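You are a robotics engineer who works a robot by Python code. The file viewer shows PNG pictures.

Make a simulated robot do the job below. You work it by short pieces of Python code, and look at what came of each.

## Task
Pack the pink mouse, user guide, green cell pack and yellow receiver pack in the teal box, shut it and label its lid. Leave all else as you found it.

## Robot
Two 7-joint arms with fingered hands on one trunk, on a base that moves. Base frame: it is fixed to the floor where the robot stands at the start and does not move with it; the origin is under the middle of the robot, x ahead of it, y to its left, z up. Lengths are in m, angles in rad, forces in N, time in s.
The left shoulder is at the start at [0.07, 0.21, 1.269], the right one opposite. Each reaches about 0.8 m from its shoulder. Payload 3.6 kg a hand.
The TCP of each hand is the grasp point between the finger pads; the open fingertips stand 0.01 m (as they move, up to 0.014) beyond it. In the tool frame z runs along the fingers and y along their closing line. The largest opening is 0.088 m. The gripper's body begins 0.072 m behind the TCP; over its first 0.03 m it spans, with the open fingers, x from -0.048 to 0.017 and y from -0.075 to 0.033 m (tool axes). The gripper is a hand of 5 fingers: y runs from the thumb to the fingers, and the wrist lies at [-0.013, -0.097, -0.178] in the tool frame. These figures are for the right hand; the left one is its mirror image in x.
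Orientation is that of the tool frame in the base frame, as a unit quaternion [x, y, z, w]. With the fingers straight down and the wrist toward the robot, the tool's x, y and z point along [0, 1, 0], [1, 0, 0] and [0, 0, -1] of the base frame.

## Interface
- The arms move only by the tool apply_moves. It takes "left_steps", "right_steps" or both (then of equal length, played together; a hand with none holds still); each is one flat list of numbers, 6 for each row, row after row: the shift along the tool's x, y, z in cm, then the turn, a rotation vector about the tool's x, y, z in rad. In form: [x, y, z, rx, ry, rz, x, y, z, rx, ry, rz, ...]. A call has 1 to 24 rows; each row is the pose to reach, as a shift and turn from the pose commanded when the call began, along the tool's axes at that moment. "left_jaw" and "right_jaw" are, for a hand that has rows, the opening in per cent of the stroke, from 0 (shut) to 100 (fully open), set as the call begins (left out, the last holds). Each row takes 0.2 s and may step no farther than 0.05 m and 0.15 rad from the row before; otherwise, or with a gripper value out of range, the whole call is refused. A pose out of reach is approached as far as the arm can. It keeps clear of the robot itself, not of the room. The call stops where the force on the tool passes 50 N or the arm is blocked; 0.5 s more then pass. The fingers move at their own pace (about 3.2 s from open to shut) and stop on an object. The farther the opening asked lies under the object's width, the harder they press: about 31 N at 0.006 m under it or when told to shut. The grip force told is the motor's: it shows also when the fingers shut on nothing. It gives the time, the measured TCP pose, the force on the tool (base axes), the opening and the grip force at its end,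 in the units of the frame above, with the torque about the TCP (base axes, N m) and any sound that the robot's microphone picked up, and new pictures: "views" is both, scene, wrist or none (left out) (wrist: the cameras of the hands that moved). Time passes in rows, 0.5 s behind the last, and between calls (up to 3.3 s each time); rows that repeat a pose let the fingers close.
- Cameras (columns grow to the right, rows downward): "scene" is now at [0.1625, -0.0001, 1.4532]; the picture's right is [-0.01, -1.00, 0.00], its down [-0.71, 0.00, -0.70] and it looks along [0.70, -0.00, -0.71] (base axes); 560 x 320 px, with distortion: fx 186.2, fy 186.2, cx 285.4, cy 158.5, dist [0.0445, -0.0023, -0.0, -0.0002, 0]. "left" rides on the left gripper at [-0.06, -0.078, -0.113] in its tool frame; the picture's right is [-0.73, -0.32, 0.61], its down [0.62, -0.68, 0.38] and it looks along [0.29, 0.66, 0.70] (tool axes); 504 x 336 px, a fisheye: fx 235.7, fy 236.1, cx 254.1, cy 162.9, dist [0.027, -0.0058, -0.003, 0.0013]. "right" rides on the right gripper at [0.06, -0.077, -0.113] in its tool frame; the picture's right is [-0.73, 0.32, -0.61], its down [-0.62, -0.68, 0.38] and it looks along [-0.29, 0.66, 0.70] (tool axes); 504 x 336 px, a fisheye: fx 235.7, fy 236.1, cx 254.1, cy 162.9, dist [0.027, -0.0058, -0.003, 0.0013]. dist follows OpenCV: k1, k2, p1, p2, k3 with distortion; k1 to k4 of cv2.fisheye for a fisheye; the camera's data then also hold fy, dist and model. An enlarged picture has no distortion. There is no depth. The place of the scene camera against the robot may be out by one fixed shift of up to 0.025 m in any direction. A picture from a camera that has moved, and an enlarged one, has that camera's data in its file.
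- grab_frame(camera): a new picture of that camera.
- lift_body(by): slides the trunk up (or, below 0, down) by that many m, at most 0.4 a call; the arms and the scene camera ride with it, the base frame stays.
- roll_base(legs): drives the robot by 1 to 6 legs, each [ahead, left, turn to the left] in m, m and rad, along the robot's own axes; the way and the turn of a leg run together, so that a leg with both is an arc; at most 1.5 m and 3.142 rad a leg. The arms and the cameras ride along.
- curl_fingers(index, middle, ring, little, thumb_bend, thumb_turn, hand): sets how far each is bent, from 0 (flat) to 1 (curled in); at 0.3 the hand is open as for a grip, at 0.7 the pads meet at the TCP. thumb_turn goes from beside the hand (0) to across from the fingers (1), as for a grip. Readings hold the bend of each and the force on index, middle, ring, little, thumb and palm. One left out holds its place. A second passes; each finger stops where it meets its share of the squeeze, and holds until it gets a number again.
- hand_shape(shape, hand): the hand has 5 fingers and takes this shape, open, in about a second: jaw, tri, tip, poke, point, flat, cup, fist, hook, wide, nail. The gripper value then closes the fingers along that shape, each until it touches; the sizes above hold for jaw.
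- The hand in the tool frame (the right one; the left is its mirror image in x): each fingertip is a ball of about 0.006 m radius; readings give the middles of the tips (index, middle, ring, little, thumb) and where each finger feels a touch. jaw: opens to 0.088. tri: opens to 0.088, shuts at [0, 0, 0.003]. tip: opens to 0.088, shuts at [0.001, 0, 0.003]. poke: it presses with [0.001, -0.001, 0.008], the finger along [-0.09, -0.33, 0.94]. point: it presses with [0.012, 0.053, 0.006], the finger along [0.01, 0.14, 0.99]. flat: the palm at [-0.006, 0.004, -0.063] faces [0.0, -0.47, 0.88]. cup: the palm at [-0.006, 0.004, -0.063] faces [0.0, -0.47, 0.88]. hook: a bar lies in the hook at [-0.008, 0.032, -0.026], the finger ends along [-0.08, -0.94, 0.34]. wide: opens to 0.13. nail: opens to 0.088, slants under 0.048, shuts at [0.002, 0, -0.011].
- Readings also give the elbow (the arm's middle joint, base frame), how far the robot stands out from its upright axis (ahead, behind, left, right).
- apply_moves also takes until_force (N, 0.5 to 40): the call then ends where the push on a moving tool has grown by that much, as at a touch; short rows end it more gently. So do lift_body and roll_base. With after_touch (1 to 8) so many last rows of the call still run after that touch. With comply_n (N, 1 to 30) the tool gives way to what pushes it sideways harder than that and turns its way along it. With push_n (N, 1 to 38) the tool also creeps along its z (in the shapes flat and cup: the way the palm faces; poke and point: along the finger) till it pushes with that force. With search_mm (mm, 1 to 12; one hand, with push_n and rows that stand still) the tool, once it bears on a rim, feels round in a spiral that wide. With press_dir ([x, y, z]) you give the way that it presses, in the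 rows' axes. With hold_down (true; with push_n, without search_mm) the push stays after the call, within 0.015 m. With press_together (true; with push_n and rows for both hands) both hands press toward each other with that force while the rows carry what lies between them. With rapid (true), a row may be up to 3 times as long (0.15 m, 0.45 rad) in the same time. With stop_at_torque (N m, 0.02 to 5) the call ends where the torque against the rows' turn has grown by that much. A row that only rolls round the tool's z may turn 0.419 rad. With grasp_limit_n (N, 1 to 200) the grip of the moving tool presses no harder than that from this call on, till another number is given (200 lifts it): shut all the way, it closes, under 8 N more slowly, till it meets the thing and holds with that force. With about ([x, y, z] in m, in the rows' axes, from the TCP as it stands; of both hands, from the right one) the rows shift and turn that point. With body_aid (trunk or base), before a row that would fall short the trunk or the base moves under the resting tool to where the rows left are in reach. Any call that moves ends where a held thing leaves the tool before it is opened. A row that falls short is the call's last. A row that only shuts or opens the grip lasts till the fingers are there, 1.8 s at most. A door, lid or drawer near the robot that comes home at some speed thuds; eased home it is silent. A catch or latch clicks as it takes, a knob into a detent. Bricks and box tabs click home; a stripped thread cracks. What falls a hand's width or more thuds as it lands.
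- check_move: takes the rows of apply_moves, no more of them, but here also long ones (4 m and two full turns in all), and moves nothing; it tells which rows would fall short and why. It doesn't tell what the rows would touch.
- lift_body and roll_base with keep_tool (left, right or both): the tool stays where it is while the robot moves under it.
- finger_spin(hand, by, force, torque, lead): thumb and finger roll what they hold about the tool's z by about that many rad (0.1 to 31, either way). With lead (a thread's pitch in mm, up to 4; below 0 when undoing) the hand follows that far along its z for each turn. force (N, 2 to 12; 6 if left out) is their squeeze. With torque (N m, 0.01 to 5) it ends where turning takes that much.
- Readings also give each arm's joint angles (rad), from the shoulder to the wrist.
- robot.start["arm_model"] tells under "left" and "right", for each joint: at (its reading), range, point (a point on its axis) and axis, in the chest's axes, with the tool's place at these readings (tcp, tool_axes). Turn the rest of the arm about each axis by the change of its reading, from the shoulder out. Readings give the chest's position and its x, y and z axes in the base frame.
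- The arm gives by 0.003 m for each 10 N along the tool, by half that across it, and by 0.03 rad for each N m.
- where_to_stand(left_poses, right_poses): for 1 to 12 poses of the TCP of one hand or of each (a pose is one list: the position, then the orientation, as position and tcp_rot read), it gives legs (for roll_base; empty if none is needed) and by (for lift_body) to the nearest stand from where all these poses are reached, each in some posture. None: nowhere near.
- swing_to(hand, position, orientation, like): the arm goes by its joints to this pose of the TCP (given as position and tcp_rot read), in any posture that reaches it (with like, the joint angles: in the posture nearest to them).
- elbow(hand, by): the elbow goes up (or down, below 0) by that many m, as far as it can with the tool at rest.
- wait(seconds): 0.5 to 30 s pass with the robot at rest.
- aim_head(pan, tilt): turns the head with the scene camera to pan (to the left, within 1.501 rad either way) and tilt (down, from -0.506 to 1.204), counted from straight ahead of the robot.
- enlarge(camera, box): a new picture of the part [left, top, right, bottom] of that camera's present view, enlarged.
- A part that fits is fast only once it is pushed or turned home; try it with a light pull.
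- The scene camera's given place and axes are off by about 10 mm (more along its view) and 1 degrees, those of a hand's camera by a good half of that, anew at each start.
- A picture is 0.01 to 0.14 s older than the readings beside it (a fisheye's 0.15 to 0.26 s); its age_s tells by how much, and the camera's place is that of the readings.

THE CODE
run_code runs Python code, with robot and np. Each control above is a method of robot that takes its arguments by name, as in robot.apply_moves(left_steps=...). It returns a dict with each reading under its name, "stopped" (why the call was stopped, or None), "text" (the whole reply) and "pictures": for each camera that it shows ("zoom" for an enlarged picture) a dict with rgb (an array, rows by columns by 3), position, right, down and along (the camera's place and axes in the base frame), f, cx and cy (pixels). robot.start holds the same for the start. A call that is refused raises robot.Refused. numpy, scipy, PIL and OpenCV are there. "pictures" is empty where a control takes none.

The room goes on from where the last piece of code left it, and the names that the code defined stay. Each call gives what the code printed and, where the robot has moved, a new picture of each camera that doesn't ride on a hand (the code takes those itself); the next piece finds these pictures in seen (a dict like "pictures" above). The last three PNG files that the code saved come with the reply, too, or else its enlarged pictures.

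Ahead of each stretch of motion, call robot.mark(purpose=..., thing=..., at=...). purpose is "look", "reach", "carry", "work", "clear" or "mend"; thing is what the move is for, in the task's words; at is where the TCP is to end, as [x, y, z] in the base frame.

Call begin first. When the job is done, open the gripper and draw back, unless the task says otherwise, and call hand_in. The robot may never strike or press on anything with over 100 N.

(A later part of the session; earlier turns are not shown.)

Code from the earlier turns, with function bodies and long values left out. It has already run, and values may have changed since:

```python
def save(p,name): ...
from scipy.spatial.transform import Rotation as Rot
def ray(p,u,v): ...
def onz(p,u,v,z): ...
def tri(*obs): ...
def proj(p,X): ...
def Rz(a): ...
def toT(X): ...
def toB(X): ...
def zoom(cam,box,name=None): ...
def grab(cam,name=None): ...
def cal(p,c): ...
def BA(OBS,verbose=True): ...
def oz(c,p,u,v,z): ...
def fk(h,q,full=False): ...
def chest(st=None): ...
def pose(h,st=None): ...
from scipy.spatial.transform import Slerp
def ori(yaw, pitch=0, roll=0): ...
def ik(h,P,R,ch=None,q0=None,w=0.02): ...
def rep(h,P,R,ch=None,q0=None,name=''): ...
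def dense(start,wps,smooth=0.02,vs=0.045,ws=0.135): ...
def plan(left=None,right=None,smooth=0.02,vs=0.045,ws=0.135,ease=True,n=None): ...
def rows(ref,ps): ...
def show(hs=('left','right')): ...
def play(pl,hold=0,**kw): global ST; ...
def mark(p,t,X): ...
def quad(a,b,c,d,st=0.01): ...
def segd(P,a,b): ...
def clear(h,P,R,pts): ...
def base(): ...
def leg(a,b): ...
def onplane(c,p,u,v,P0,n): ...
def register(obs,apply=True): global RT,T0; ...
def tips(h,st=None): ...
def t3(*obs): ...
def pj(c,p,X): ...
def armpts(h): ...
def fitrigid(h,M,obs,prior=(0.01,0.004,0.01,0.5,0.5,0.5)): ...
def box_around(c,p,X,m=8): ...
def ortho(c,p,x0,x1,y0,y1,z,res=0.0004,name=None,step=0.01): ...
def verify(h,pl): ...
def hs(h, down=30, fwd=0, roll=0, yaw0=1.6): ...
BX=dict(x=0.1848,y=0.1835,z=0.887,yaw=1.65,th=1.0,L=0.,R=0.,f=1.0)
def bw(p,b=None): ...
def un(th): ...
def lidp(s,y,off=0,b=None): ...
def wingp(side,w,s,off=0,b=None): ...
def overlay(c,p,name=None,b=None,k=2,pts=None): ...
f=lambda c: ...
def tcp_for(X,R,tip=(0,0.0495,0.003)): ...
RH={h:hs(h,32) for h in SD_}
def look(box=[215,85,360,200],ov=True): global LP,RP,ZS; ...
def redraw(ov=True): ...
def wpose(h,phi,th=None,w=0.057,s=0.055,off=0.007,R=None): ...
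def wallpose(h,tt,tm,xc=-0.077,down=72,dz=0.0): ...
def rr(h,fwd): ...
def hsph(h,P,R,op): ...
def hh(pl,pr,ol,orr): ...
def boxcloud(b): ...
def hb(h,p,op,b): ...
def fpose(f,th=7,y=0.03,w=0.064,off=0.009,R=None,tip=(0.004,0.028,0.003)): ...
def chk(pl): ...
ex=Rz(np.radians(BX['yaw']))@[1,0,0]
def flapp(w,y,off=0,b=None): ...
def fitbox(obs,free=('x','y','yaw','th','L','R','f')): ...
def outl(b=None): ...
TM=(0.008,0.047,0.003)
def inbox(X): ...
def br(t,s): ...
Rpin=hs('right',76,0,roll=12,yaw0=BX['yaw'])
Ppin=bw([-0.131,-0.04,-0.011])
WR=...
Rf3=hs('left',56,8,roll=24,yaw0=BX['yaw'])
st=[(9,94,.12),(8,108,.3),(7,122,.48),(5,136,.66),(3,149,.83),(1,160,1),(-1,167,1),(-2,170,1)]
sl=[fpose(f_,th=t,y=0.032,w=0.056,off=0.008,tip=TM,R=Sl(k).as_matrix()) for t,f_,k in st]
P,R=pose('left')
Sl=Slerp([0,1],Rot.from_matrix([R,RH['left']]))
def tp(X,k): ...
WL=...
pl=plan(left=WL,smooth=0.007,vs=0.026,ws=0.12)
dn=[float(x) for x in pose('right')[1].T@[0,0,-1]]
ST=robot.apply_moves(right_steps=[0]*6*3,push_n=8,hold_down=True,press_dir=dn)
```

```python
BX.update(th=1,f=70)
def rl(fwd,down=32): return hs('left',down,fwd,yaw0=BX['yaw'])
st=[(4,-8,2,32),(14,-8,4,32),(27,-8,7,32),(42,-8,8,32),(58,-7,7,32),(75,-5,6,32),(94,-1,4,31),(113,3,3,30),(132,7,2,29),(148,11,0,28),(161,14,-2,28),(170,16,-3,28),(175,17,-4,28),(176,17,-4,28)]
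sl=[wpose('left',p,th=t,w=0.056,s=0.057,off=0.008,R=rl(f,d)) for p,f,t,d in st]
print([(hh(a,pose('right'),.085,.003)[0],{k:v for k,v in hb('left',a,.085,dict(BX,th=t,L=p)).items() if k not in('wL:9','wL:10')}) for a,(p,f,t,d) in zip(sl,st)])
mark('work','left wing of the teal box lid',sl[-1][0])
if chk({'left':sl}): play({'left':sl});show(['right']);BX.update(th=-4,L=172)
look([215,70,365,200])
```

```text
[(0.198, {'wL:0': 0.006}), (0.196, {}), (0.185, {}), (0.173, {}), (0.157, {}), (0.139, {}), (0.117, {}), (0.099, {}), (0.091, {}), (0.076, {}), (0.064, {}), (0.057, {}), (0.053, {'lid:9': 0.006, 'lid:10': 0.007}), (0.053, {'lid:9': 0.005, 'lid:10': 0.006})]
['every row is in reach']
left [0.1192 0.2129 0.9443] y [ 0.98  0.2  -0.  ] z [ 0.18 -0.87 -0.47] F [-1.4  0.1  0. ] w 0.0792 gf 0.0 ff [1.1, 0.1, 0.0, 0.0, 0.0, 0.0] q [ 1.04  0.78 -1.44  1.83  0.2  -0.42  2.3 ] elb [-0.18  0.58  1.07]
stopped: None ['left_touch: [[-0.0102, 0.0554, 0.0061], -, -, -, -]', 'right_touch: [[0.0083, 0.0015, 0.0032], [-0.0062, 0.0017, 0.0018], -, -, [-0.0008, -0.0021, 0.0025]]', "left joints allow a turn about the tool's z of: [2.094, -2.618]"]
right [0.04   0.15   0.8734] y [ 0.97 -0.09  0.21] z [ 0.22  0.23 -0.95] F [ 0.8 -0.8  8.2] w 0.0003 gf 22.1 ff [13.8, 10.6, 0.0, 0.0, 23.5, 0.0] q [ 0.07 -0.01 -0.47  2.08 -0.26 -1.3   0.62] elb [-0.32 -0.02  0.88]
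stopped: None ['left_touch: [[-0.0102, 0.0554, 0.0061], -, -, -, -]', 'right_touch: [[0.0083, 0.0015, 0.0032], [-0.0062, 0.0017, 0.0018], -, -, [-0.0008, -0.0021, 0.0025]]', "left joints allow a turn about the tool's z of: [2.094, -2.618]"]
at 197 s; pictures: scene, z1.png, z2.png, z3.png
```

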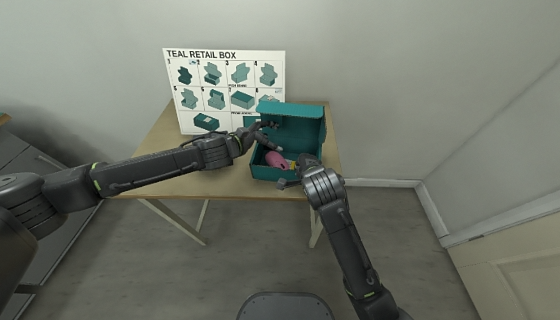

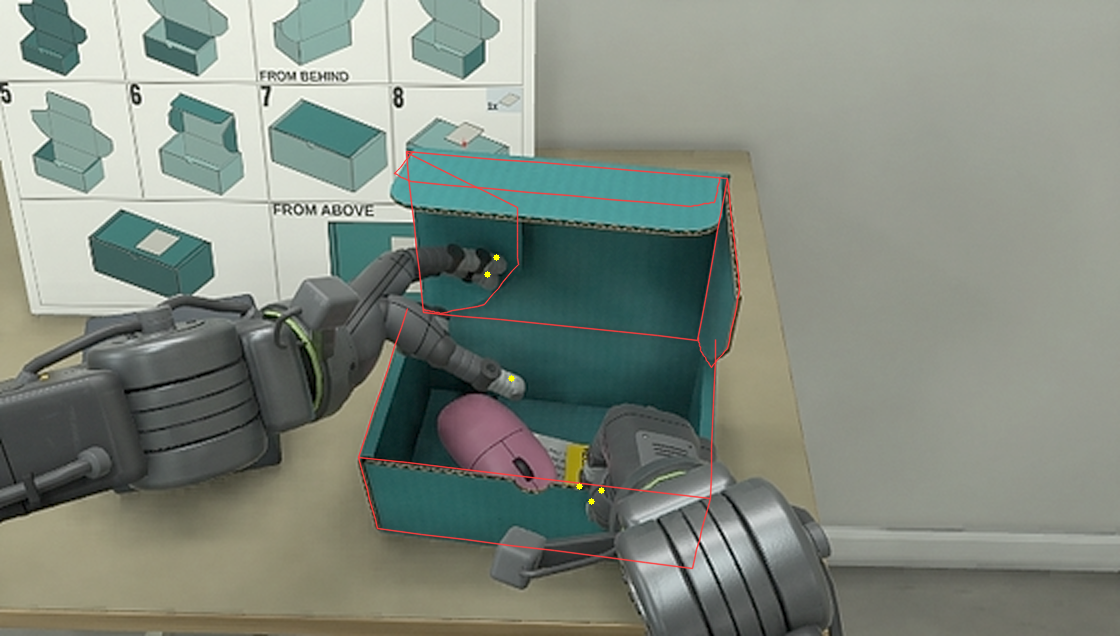

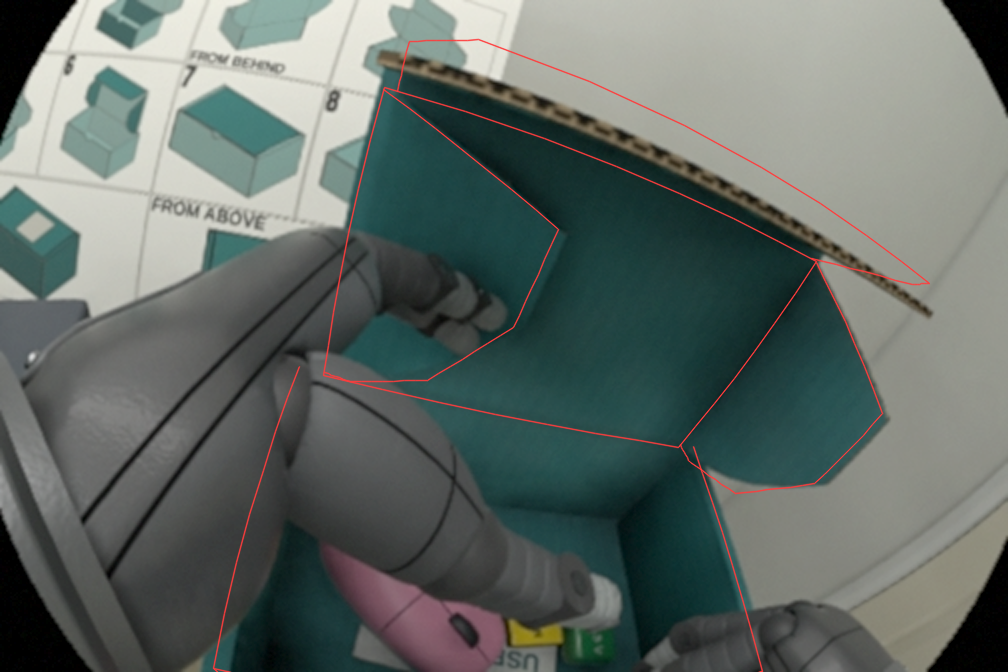

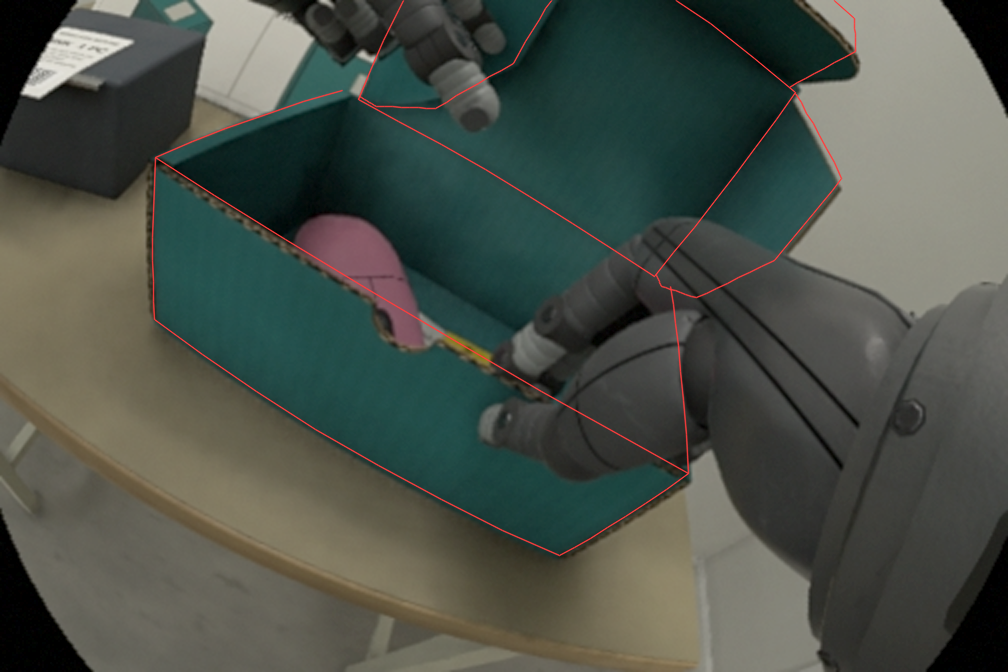

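```python
BX.update(th=0,f=80,L=88,R=80)
def straddle(th,k=0.6,out=0.0,off=0.008,s=0.108,down=30):
    R=hs('left',down,-24,roll=th*k,yaw0=BX['yaw'])
    return (tcp_for(lidp(s,0.074+out,off,dict(BX,th=th)),R,(0,0.0345,0.003)),R)
sl=[wpose('left',p,th=0,w=0.058,s=s,off=0.008,R=rl(f,d)) for p,f,d,s in [(155,12,28,.058),(128,4,29,.06),(100,-4,30,.066),(74,-12,30,.076)]]
Rs=straddle(0)[1]
sl+=[(tcp_for(bw([-0.02,0.135,0.092]),rl(-19,30),(0,.04,.003)),rl(-19,30)),straddle(0,out=0.052,off=0.008),straddle(0,out=0.04,off=0.02),straddle(0,out=0.02,off=0.02)]
mark('reach','lid of the teal box',straddle(0)[0])
if chk({'left':sl}): play({'left':sl},left_jaw=65)
look([215,70,365,200])
Pw,Rw=wallpose('right',[0,-.034,.003],[-.007,.034,.003],xc=-0.084,dz=0.0)
Ph,Rh=pose('right');oy=Rz(np.radians(BX['yaw']))@[0,-1,0]
WR=[(Ph+[0,0,0.035],Rh),(Pw+oy*0.03-ex*0.035+[0,0,0.02],Rw),(Pw+oy*0.03+[0,0,0.014],Rw),(Pw+[0,0,0.012],Rw)]
chk(plan(right=WR,smooth=0.004,vs=0.02))
for t in (0,20,45):
    p=straddle(t);print(t,inbox(p[0]+p[1]@[0,-.0345,.003]),hb('left',p,.057,dict(BX,th=t,L=92)),hb('right',(Pw,Rw),.056,dict(BX,th=t,R=90)))
```

```text
['every row is in reach']
left [0.1719 0.2878 0.9934] y [ 0.88 -0.48  0.  ] z [-0.42 -0.76 -0.5 ] F [0.2 0.6 0.7] w 0.0558 gf 0.1 ff [0.0, 0.0, 0.0, 0.0, 0.0, 0.1] q [ 1.62  0.49 -2.22  0.88  0.23  1.01  2.52] elb [-0.11  0.51  1.18]
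stopped: None ['right_touch: [[0.0082, 0.0007, 0.0031], [-0.0062, 0.001, 0.0022], -, -, [-0.0003, -0.002, 0.0023]]', "left joints allow a turn about the tool's z of: [0.349, -0.349]"]
['every row is in reach']
0 [-0.055   0.1021  0.108 ] {'lid:9': -0.0, 'lid:10': 0.002, 'wL:11': -0.0} {'wR:0': -0.0, 'wR:9': 0.004, 'wR:10': 0.007, 'walls:9': 0.007, 'walls:10': 0.001, 'walls:11': 0.001}
20 [-0.0911  0.1021  0.0911] {'lid:9': 0.001, 'lid:10': 0.002, 'wL:11': 0.003} {'wR:0': 0.0, 'wR:9': -0.001, 'wR:10': 0.0, 'walls:9': 0.007, 'walls:10': 0.001, 'walls:11': 0.001}
45 [-0.1269  0.1021  0.0534] {'lid:9': 0.002, 'lid:10': 0.001} {'lid:0': -0.0, 'wR:0': 0.0, 'wR:9': -0.001, 'wR:10': 0.0, 'wR:11': 0.004, 'walls:9': 0.007, 'walls:10': 0.001, 'walls:11': 0.001}
at 200 s; pictures: scene, z1.png, z2.png, z3.png
```

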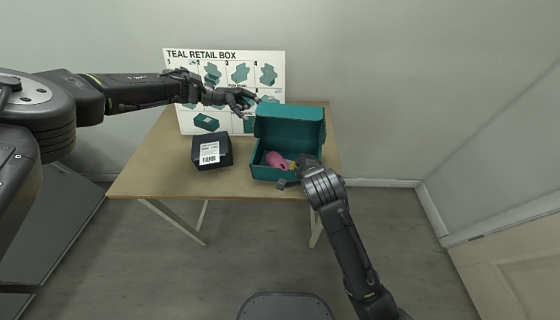

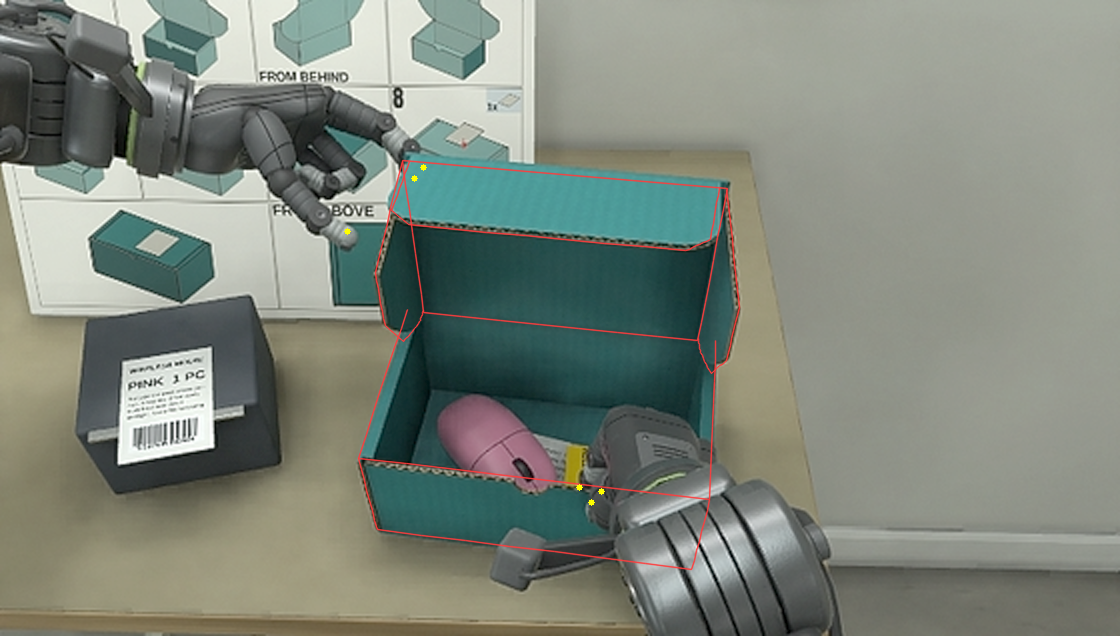

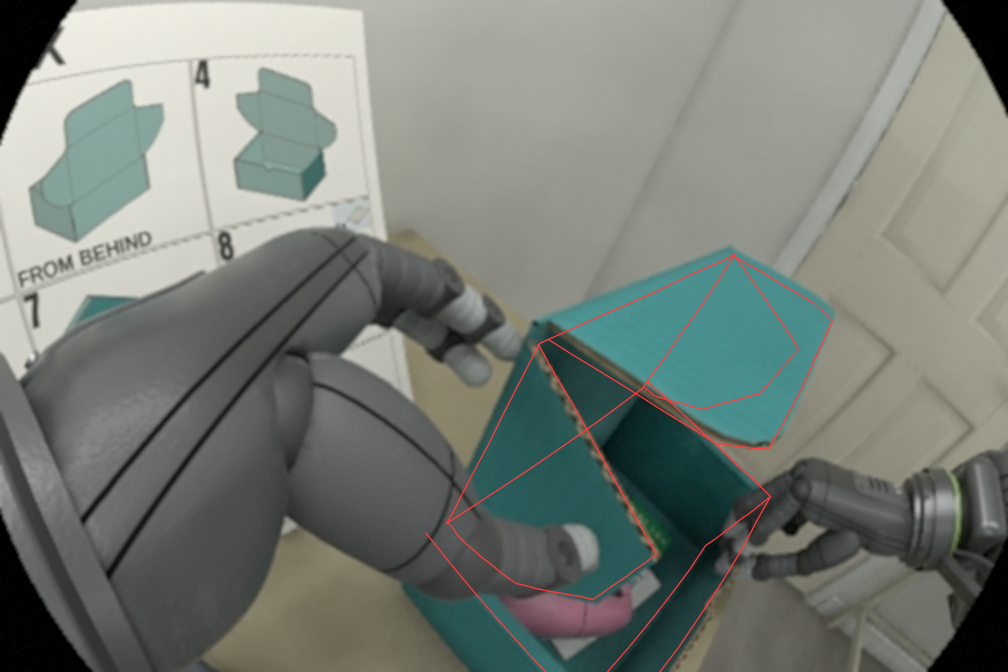

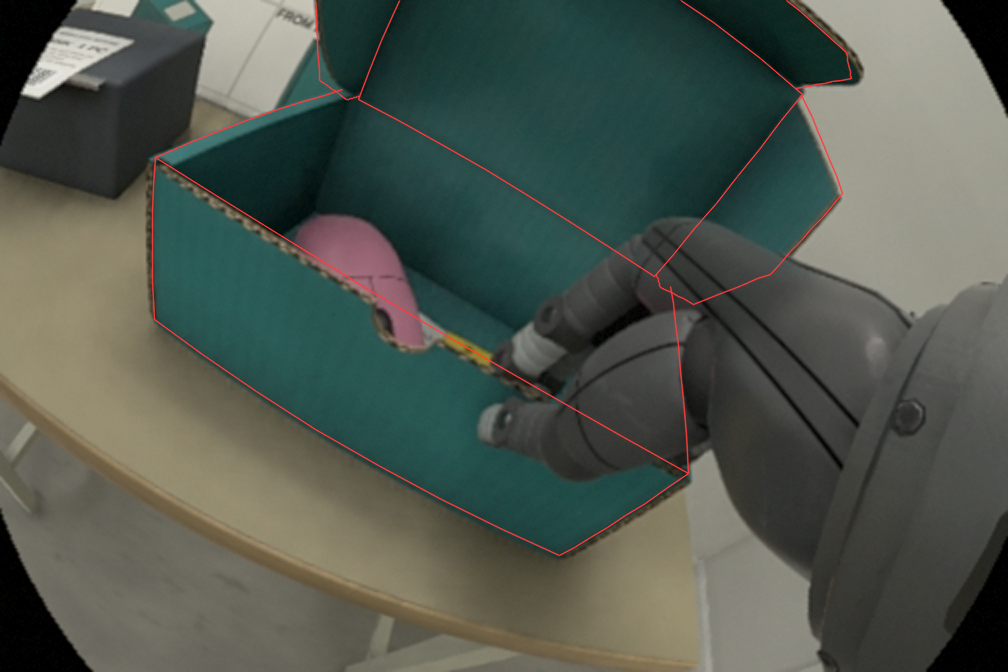

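```python
WR=[(Ph+[0,0,0.012],Rh),(Ph+[0,0,0.036]-ex*0.005,Rh),(Pw+oy*0.028-ex*0.056+[0,0,0.02],Rw),(Pw+oy*0.028+[0,0,0.014],Rw),(Pw+[0,0,0.011],Rw)]
pl=plan(right=WR,smooth=0.005,vs=0.02)
print([hb('right',b,.056,BX) for b in pl['right']])
mark('reach','right wall and wing of the teal box',Pw)
if chk(pl):
    pl['right']=[(Ph+[0,0,.002],Rh)]+pl['right']
    play(pl,right_jaw=64,grasp_limit_n=200)
look([215,70,365,200]);print(inbox(tips('right')))
def straddle(th,out=0.0,off=0.008,s=0.108,down=30,roll=None):
    R=hs('left',down,-24,roll=(10+th*0.85) if roll is None else roll,yaw0=BX['yaw'])
    return (tcp_for(lidp(s,0.072+out,off,dict(BX,th=th)),R,(0,0.0345,0.003)),R)
chk({'left':[straddle(t) for t in (0,5,10,20,30,40,50)]})
```

```text
[{}, {}, {}, {}, {}, {}, {}, {}, {}, {'wR:9': 0.004}, {'wR:0': 0.001, 'wR:9': 0.0, 'wR:10': 0.001}, {'wR:0': -0.007, 'wR:1': 0.003, 'wR:10': -0.002}]
['every row is in reach']
right [0.0803 0.0825 0.9038] y [1.   0.   0.03] z [ 0.03  0.3  -0.95] F [ 0.4 -0.6  0.8] w 0.0569 gf 0.1 ff [0.5, 0.1, 0.1, 0.0, 0.0, 0.1] q [ 1.26  0.84 -1.61  2.01  0.62 -0.99  1.56] elb [-0.15 -0.24  1.12]
stopped: None ['right_touch: [[0.0135, 0.0383, -0.003], -, -, -, -]', "right joints allow a turn about the tool's z of: [2.443, -0.698]"]
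[[-0.0503 -0.0909  0.0186]
 [-0.0493 -0.1041  0.0146]
 [-0.0879 -0.1363  0.0556]
 [-0.0881 -0.1481  0.0581]
 [-0.1191 -0.1045  0.0145]]
['every row is in reach']
at 205 s; pictures: scene, z1.png, z2.png, z3.png
```

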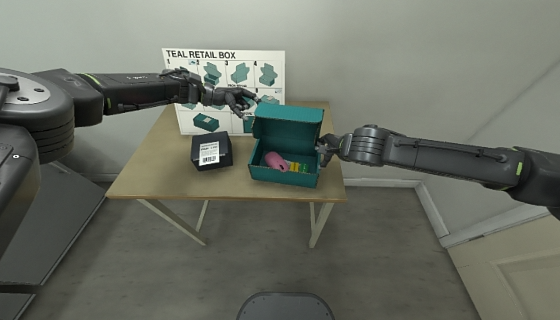

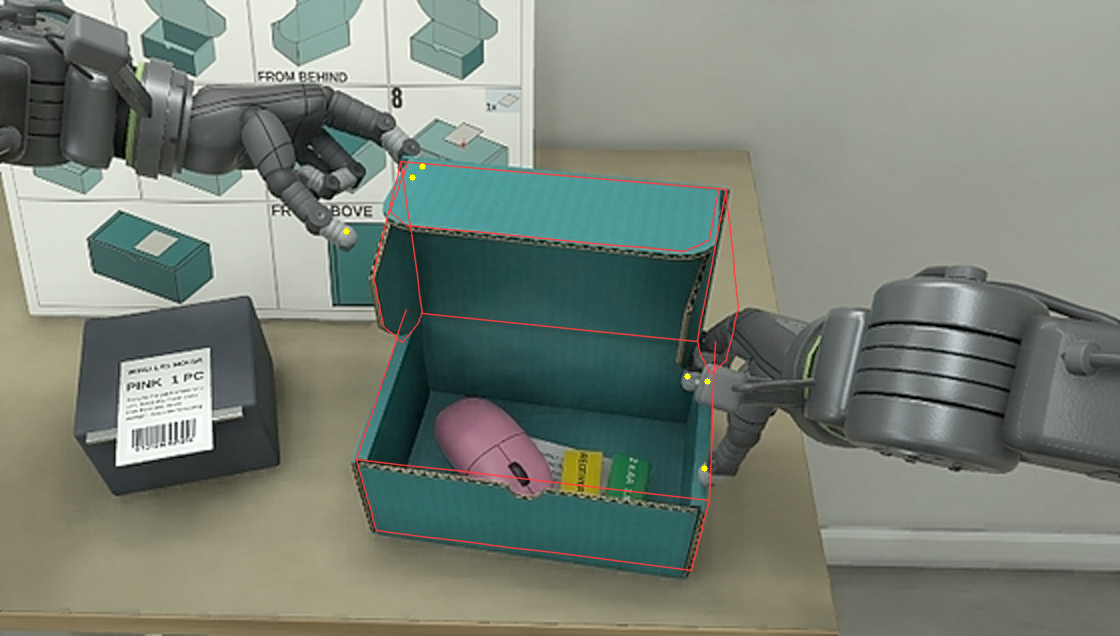

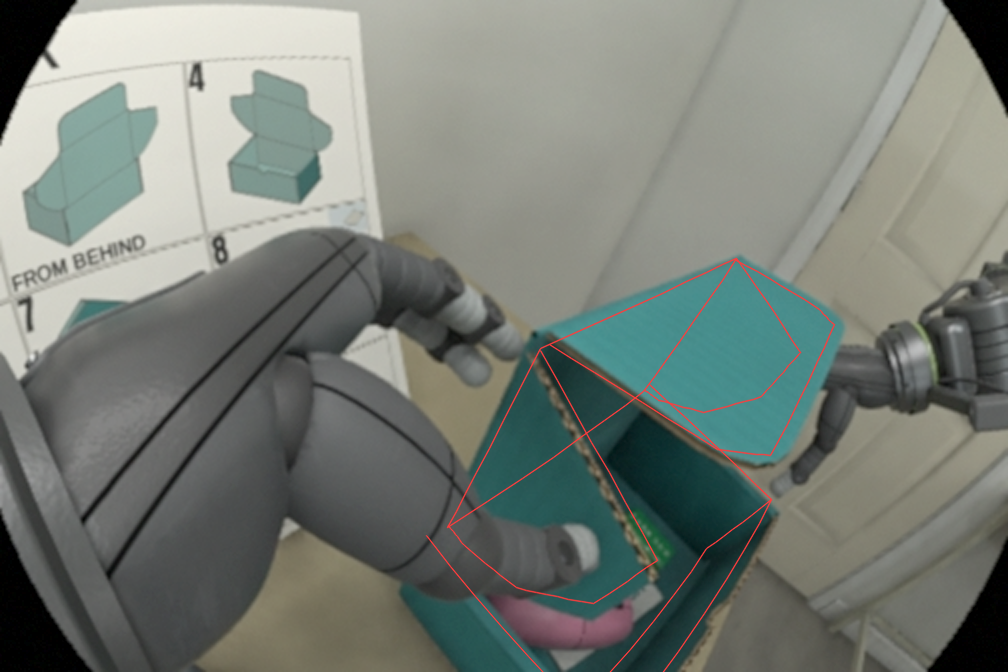

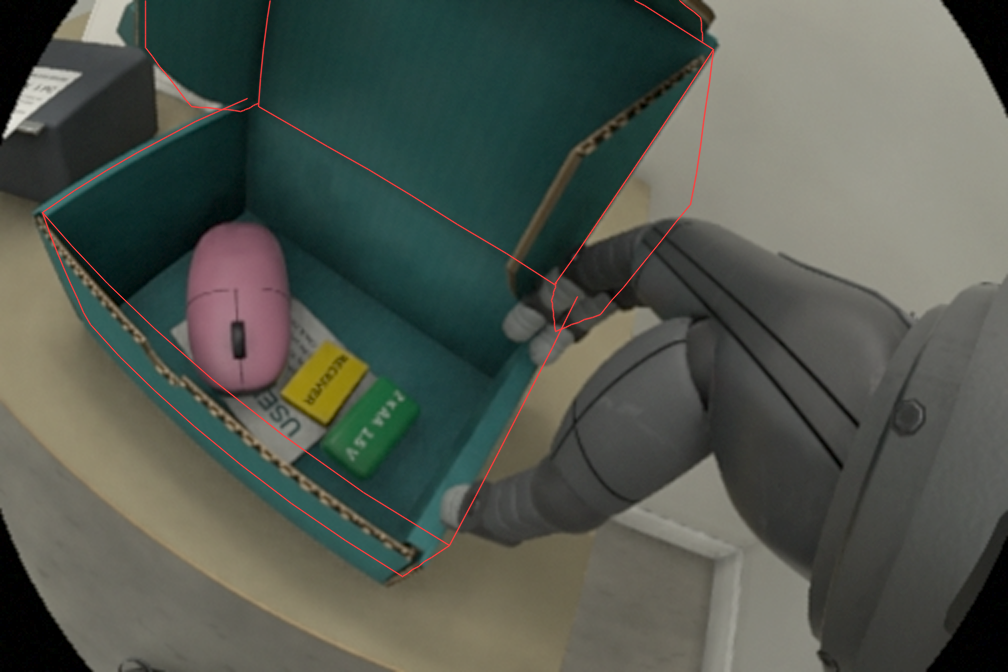

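```python
fitbox([('FLt','s',352,462),('FRt','s',703,507),('FRb','s',687,578),('FLb','s',372,532),('FLt','r',34,214),('FRb','r',388,585),('FRt','l',779,515),('wRt','r',578,154),('wRb','r',512,264),('wLt','l',654,576),('wLt','s',370,277),('lidR','r',715,46),('fR','l',765,464),('fR','s',685,254)])
Pw,Rw=wallpose('right',ST['right_fingertips'][4],ST['right_fingertips'][1],xc=-0.083,dz=0.0)
mark('work','right wall of the teal box',Pw)
play({'right':[(Pw+[0,0,z],Rw) for z in (0.006,0.003,0.001,-0.0005)]})
dn=[float(x) for x in pose('right')[1].T@[0,0,-1]]
ST=robot.apply_moves(right_steps=[0]*6*3,push_n=11,hold_down=True,press_dir=dn);show(['right']);print(inbox(tips('right'))[[0,1,4]])
sl=[straddle(0,out=0.004,off=0.015,roll=6),straddle(3),straddle(9),straddle(15),straddle(21),straddle(27),straddle(31)]
mark('work','lid of the teal box',sl[-1][0])
if chk({'left':sl}) and inbox(tips('right'))[1][2]>0.003: play({'left':sl});show(['right']);BX.update(th=31,L=93)
look([215,80,365,200])
```

```text
{'x': 0.1698, 'y': 0.1774, 'z': 0.8855, 'yaw': -6.2268, 'th': 0.564, 'L': 87.1043, 'R': 102.3601, 'f': 78.1077, 'LL': 0.1285, 'FL': 0.074} [ -0.   -0.3   0.5   0.5  -0.1  -0.2  -0.1   0.2   0.5  -0.3   0.6  -0.3  -0.5  -1.4   0.4  -1.3  -0.4   1.2   0.6  -0.7  -0.7  -0.1  -0.4   0.8
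  13.  -22.4  -1.3   0.7]
right [0.0764 0.0838 0.8972] y [ 1.   -0.02  0.03] z [ 0.04  0.31 -0.95] F [ 0.8 -0.3  5.8] w 0.0573 gf 0.0 ff [0.3, 5.8, 0.0, 0.0, 0.0, 0.1] q [ 1.23  0.84 -1.6   2.02  0.58 -1.    1.6 ] elb [-0.15 -0.25  1.11]
stopped: None ['right_touch: [[0.0126, 0.0411, -0.0124], [-0.0105, 0.0344, 0.0095], -, -, -]', "right joints allow a turn about the tool's z of: [2.443, -2.967]"]
right [0.0751 0.085  0.8967] y [ 1.   -0.01  0.04] z [ 0.04  0.31 -0.95] F [-0.6  0.1 11.2] w 0.0554 gf 0.1 ff [0.7, 9.9, 0.0, 0.1, 1.7, 0.0] q [ 1.23  0.84 -1.6   2.01  0.57 -0.99  1.61] elb [-0.15 -0.24  1.11]
stopped: None ['left_mean force: [0.07, -0.29, 0.29]', 'right_mean force: [-0.72, 0.32, 8.53]', 'right_touch: [[0.0135, 0.042, -0.0104], [-0.0095, 0.0341, 0.0089], -, -, [-0.0019, -0.0394, 0.0093]]', "right joints allow a turn about the tool's z of: [2.443, -2.967]"]
[[-0.0517 -0.0917  0.012 ]
 [-0.0493 -0.1038  0.0078]
 [-0.119  -0.1045  0.0071]]
['every row is in reach']
left [0.1075 0.2719 0.9666] y [ 0.68 -0.48  0.54] z [-0.08 -0.79 -0.61] F [2.4 1.2 1.6] w 0.0558 gf 0.2 ff [2.9, 0.0, 0.1, 0.0, 0.2, 0.1] q [ 1.37  0.84 -1.84  1.45  0.26  0.62  1.67] elb [-0.17  0.59  1.14]
stopped: None ['left_touch: [[-0.0087, 0.0308, 0.004], -, -, -, [-0.0022, -0.0327, 0.0068]]', 'right_touch: [[0.0143, 0.0405, -0.0092], [-0.0098, 0.0344, 0.0094], -, -, [-0.0034, -0.0383, 0.0089]]', "left joints allow a turn about the tool's z of: [0.873, -1.047]"]
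right [0.0752 0.0857 0.8975] y [ 1.   -0.02  0.04] z [ 0.04  0.31 -0.95] F [-1.1  1.5 11.2] w 0.0549 gf 0.2 ff [1.2, 9.9, 0.0, 0.0, 1.2, 0.0] q [ 1.23  0.84 -1.6   2.02  0.56 -1.    1.61] elb [-0.15 -0.24  1.11]
stopped: None ['left_touch: [[-0.0087, 0.0308, 0.004], -, -, -, [-0.0022, -0.0327, 0.0068]]', 'right_touch: [[0.0143, 0.0405, -0.0092], [-0.0098, 0.0344, 0.0094], -, -, [-0.0034, -0.0383, 0.0089]]', "left joints allow a turn about the tool's z of: [0.873, -1.047]"]
at 209 s; pictures: scene, z1.png, z2.png, z3.png
```

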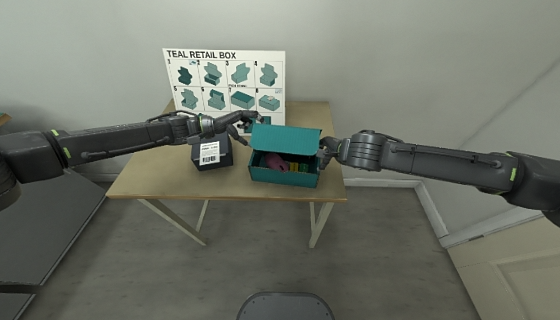

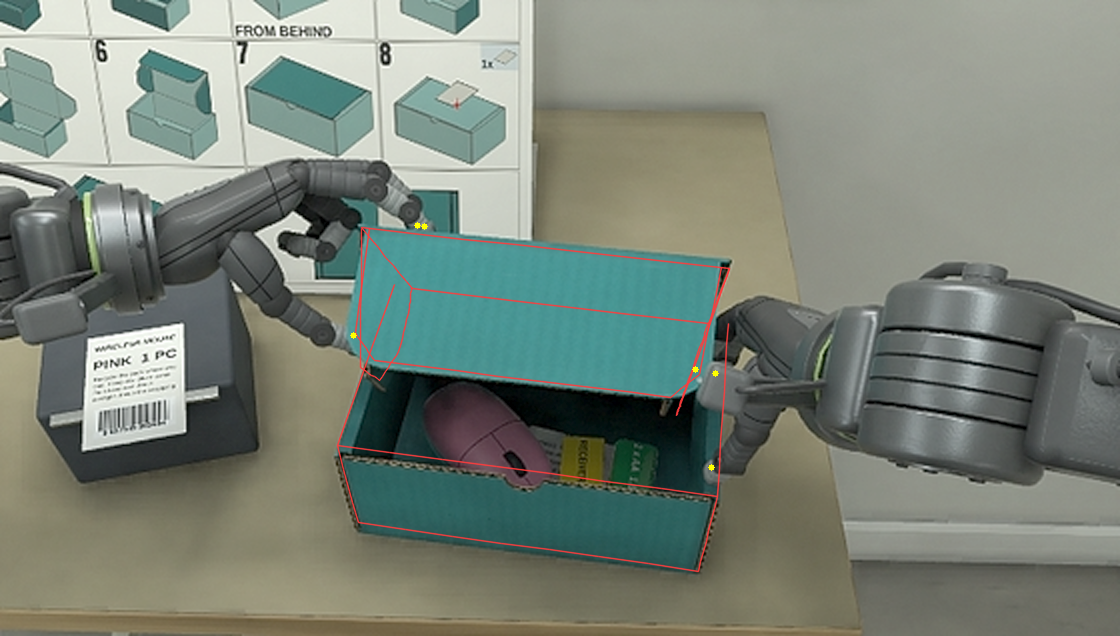

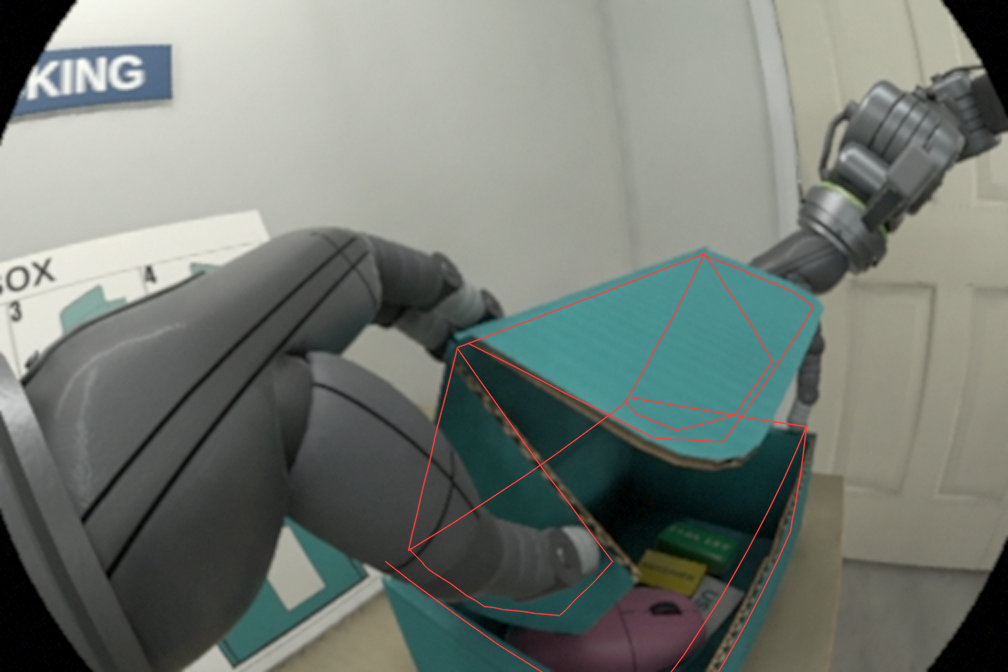

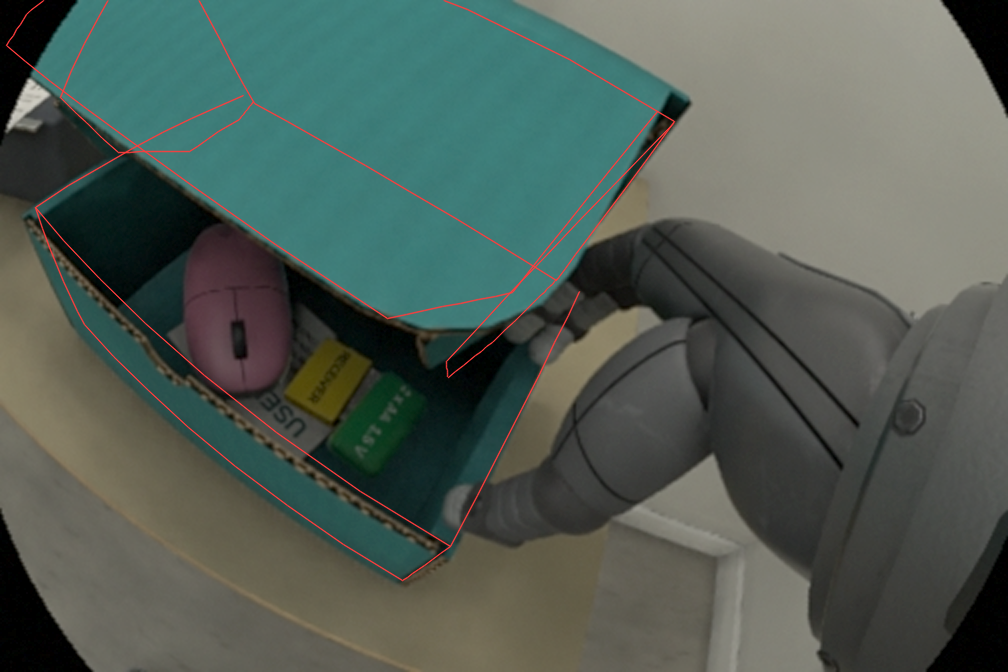

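```python
fitbox([('FLt','s',335,456),('FRt','s',717,499),('FRb','s',701,575),('FLb','s',357,533),('FLt','r',24,218),('FRb','r',405,585),('FRt','l',815,434),('wRt','r',422,338),('wLt','l',637,582),('wLt','s',362,372),('lidR','r',688,103),('lidR','s',731,262),('lidL','s',360,227),('lidL','l',455,338),('fR','s',674,399),('fL','s',375,366),('fR','r',410,327)])
sl=[straddle(t) for t in (35,39,43,45)]
mark('work','lid of the teal box',sl[-1][0])
play({'left':sl});show(['right']);BX.update(th=45)
look([215,80,365,200])
```

```text
{'x': 0.1652, 'y': 0.1796, 'z': 0.8855, 'yaw': -4.8489, 'th': 28.9521, 'L': 94.0448, 'R': 108.4436, 'f': 85.8213, 'LL': 0.1285, 'FL': 0.074} [ 0.3  0.2  1.   0.5 -0.2 -0.   0.1  0.1 -0.2  0.2 -0.4  0.3 -0.7 -1.3  1.3 -0.9 -0.8 -4.9 -0.3 -0.7 -1.5  1.5 -0.2  0.4 -0.3  0.5  1.3  0.5 -0.4
 -0.5  1.1  0.1 -1.1 -0.2]
left [0.0804 0.2752 0.9463] y [ 0.57 -0.46  0.68] z [ 0.08 -0.8  -0.6 ] F [2.6 1.7 0.4] w 0.0576 gf 0.2 ff [2.1, 0.0, 0.1, 0.0, 0.1, 0.0] q [ 1.15  0.93 -1.65  1.58  0.3   0.56  1.32] elb [-0.2   0.61  1.1 ]
stopped: None ['left_touch: [[-0.0089, 0.03, 0.0049], -, -, -, -]', 'right_touch: [[0.0131, 0.0329, -0.0075], [-0.0044, 0.0227, 0.0078], -, -, [-0.0021, -0.0152, 0.0078]]', "left joints allow a turn about the tool's z of: [1.047, -3.665]"]
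right [0.0762 0.0827 0.8931] y [ 1.   -0.02  0.03] z [ 0.04  0.31 -0.95] F [ 1.  -4.  11.1] w 0.0347 gf 0.1 ff [1.3, 3.4, 0.0, 0.1, 8.9, 0.0] q [ 1.22  0.84 -1.6   2.01  0.57 -1.    1.61] elb [-0.15 -0.24  1.11]
stopped: None ['left_touch: [[-0.0089, 0.03, 0.0049], -, -, -, -]', 'right_touch: [[0.0131, 0.0329, -0.0075], [-0.0044, 0.0227, 0.0078], -, -, [-0.0021, -0.0152, 0.0078]]', "left joints allow a turn about the tool's z of: [1.047, -3.665]"]
at 210 s; pictures: scene, z1.png, z2.png, z3.png
```

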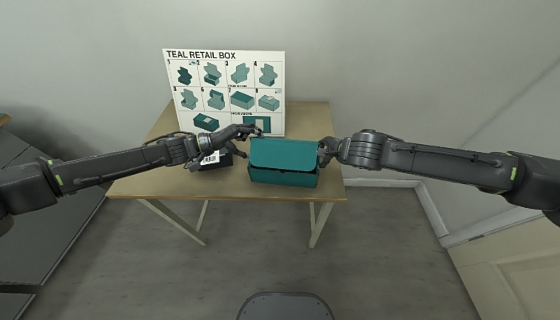

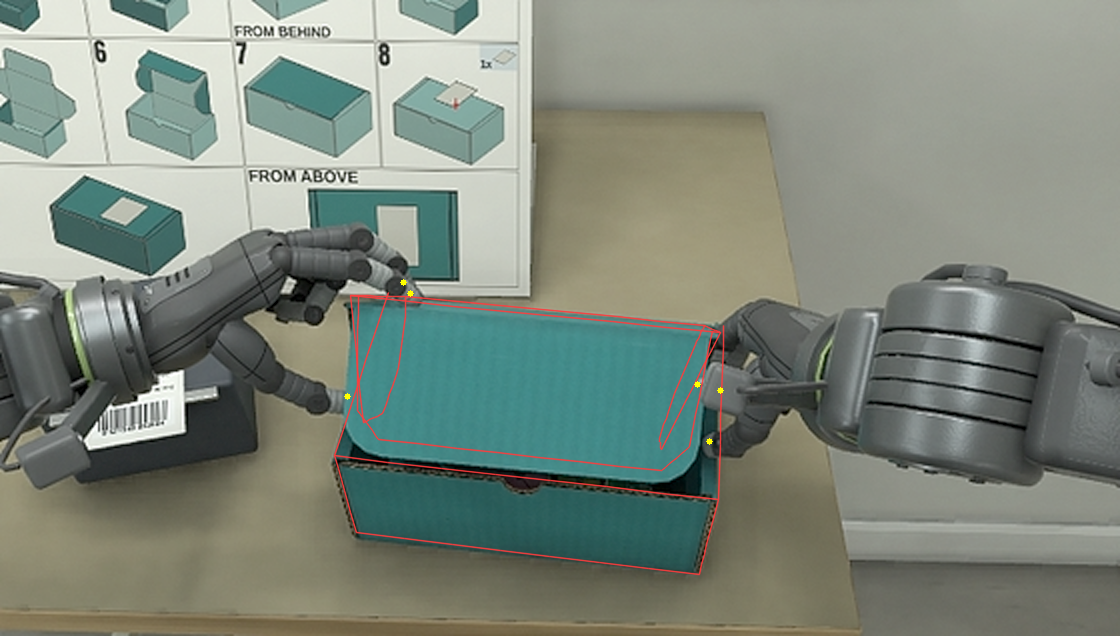

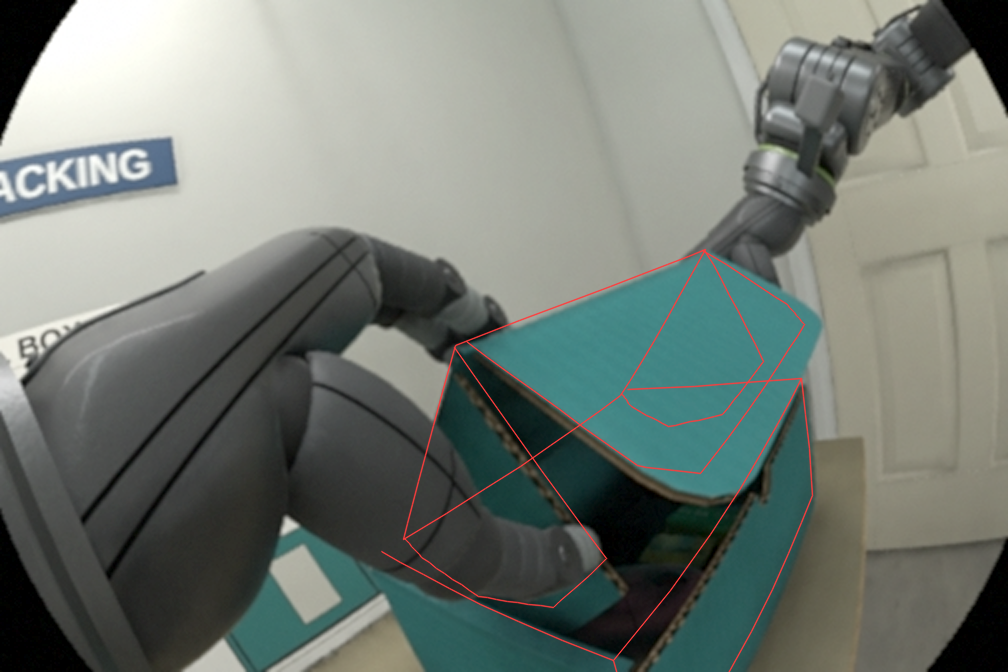

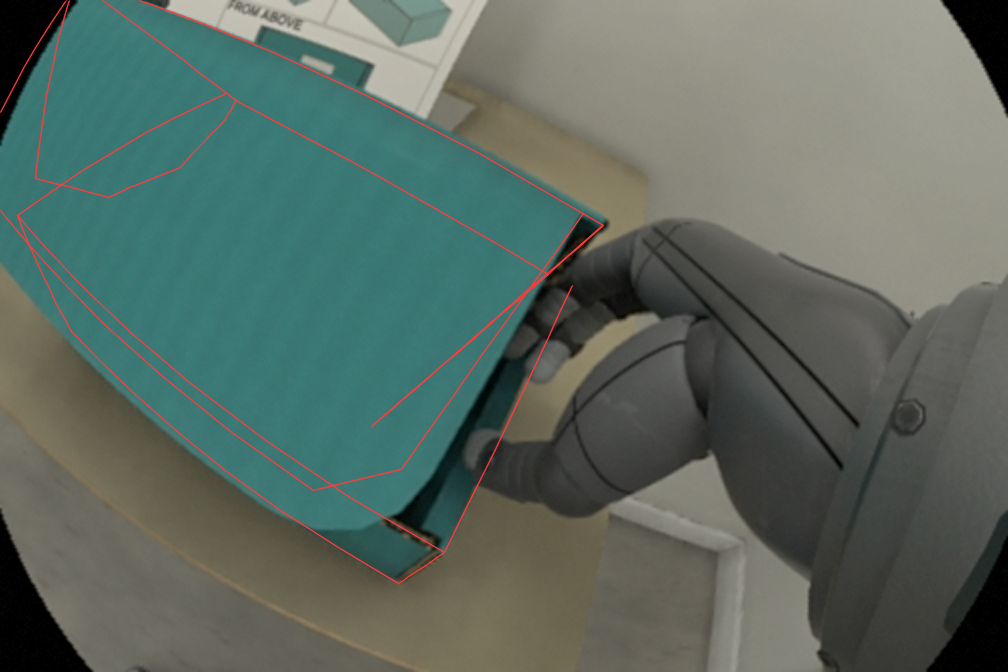

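```python
FL=BX['FL']=0.08;BX['f']=84
Rk=hs('right',80,0,roll=48,yaw0=BX['yaw']+4);TK=(0,0.019,0.003)
def kp(x,z,y=-0.015): return (tcp_for(bw([x,y,z]),Rk,TK),Rk)
P,R=pose('right');ex=Rz(np.radians(BX['yaw']))@[1,0,0];oy=Rz(np.radians(BX['yaw']))@[0,-1,0];Sl=Slerp([0,1],Rot.from_matrix([R,Rk]))
WR=[(P+oy*0.015+[0,0,0.018],R),(bw([-0.175,-0.12,0.025]),Sl(0.55).as_matrix()),kp(-0.175,0.038,-0.03),kp(-0.16,0.04)]
pl=plan(right=WR,smooth=0.006,vs=0.024,ws=0.12)
print([hb('right',b,.03,dict(BX,R=90)) for b in pl['right']])
mark('reach','front flap of the teal box lid',WR[-1][0])
if chk(pl): play(pl,right_jaw=30);show(['left'])
look([215,80,365,200])
```

```text
[{'wR:9': -0.001, 'wR:11': 0.008, 'walls:10': 0.007, 'walls:11': 0.007}, {'wR:9': 0.006}, {'wR:9': 0.006}, {'wR:9': 0.007}, {}, {}, {'flap:9': 0.004, 'flap:10': 0.006}, {'flap:9': 0.008, 'flap:10': 0.006}, {}, {'flap:9': 0.007, 'flap:10': 0.004}, {'flap:9': 0.0, 'flap:10': -0.003}]
['every row is in reach']
right [-0.0111  0.1783  0.9105] y [ 0.67 -0.01  0.74] z [ 0.73  0.17 -0.66] F [-0.9 -0.3  0.2] w 0.0268 gf 0.0 ff [0.0, 0.5, 0.0, 0.1, 0.0, 0.1] q [ 0.34  0.46 -1.29  2.14 -0.97 -1.31  1.46] elb [-0.27 -0.15  0.92]
stopped: None ['left_touch: [[-0.0087, 0.0295, 0.005], -, -, -, -]', 'right_touch: [-, [-0.0075, 0.0303, 0.0013], -, -, -]', "right joints allow a turn about the tool's z of: [0.873, -2.793]"]
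left [0.0809 0.2753 0.9458] y [ 0.57 -0.46  0.68] z [ 0.07 -0.8  -0.6 ] F [1.3 0.2 1.6] w 0.0566 gf 0.1 ff [1.9, 0.0, 0.0, 0.0, 0.2, 0.0] q [ 1.15  0.93 -1.65  1.58  0.3   0.56  1.32] elb [-0.2   0.61  1.11]
stopped: None ['left_touch: [[-0.0087, 0.0295, 0.005], -, -, -, -]', 'right_touch: [-, [-0.0075, 0.0303, 0.0013], -, -, -]', "right joints allow a turn about the tool's z of: [0.873, -2.793]"]
at 214 s; pictures: scene, z1.png, z2.png, z3.png
```

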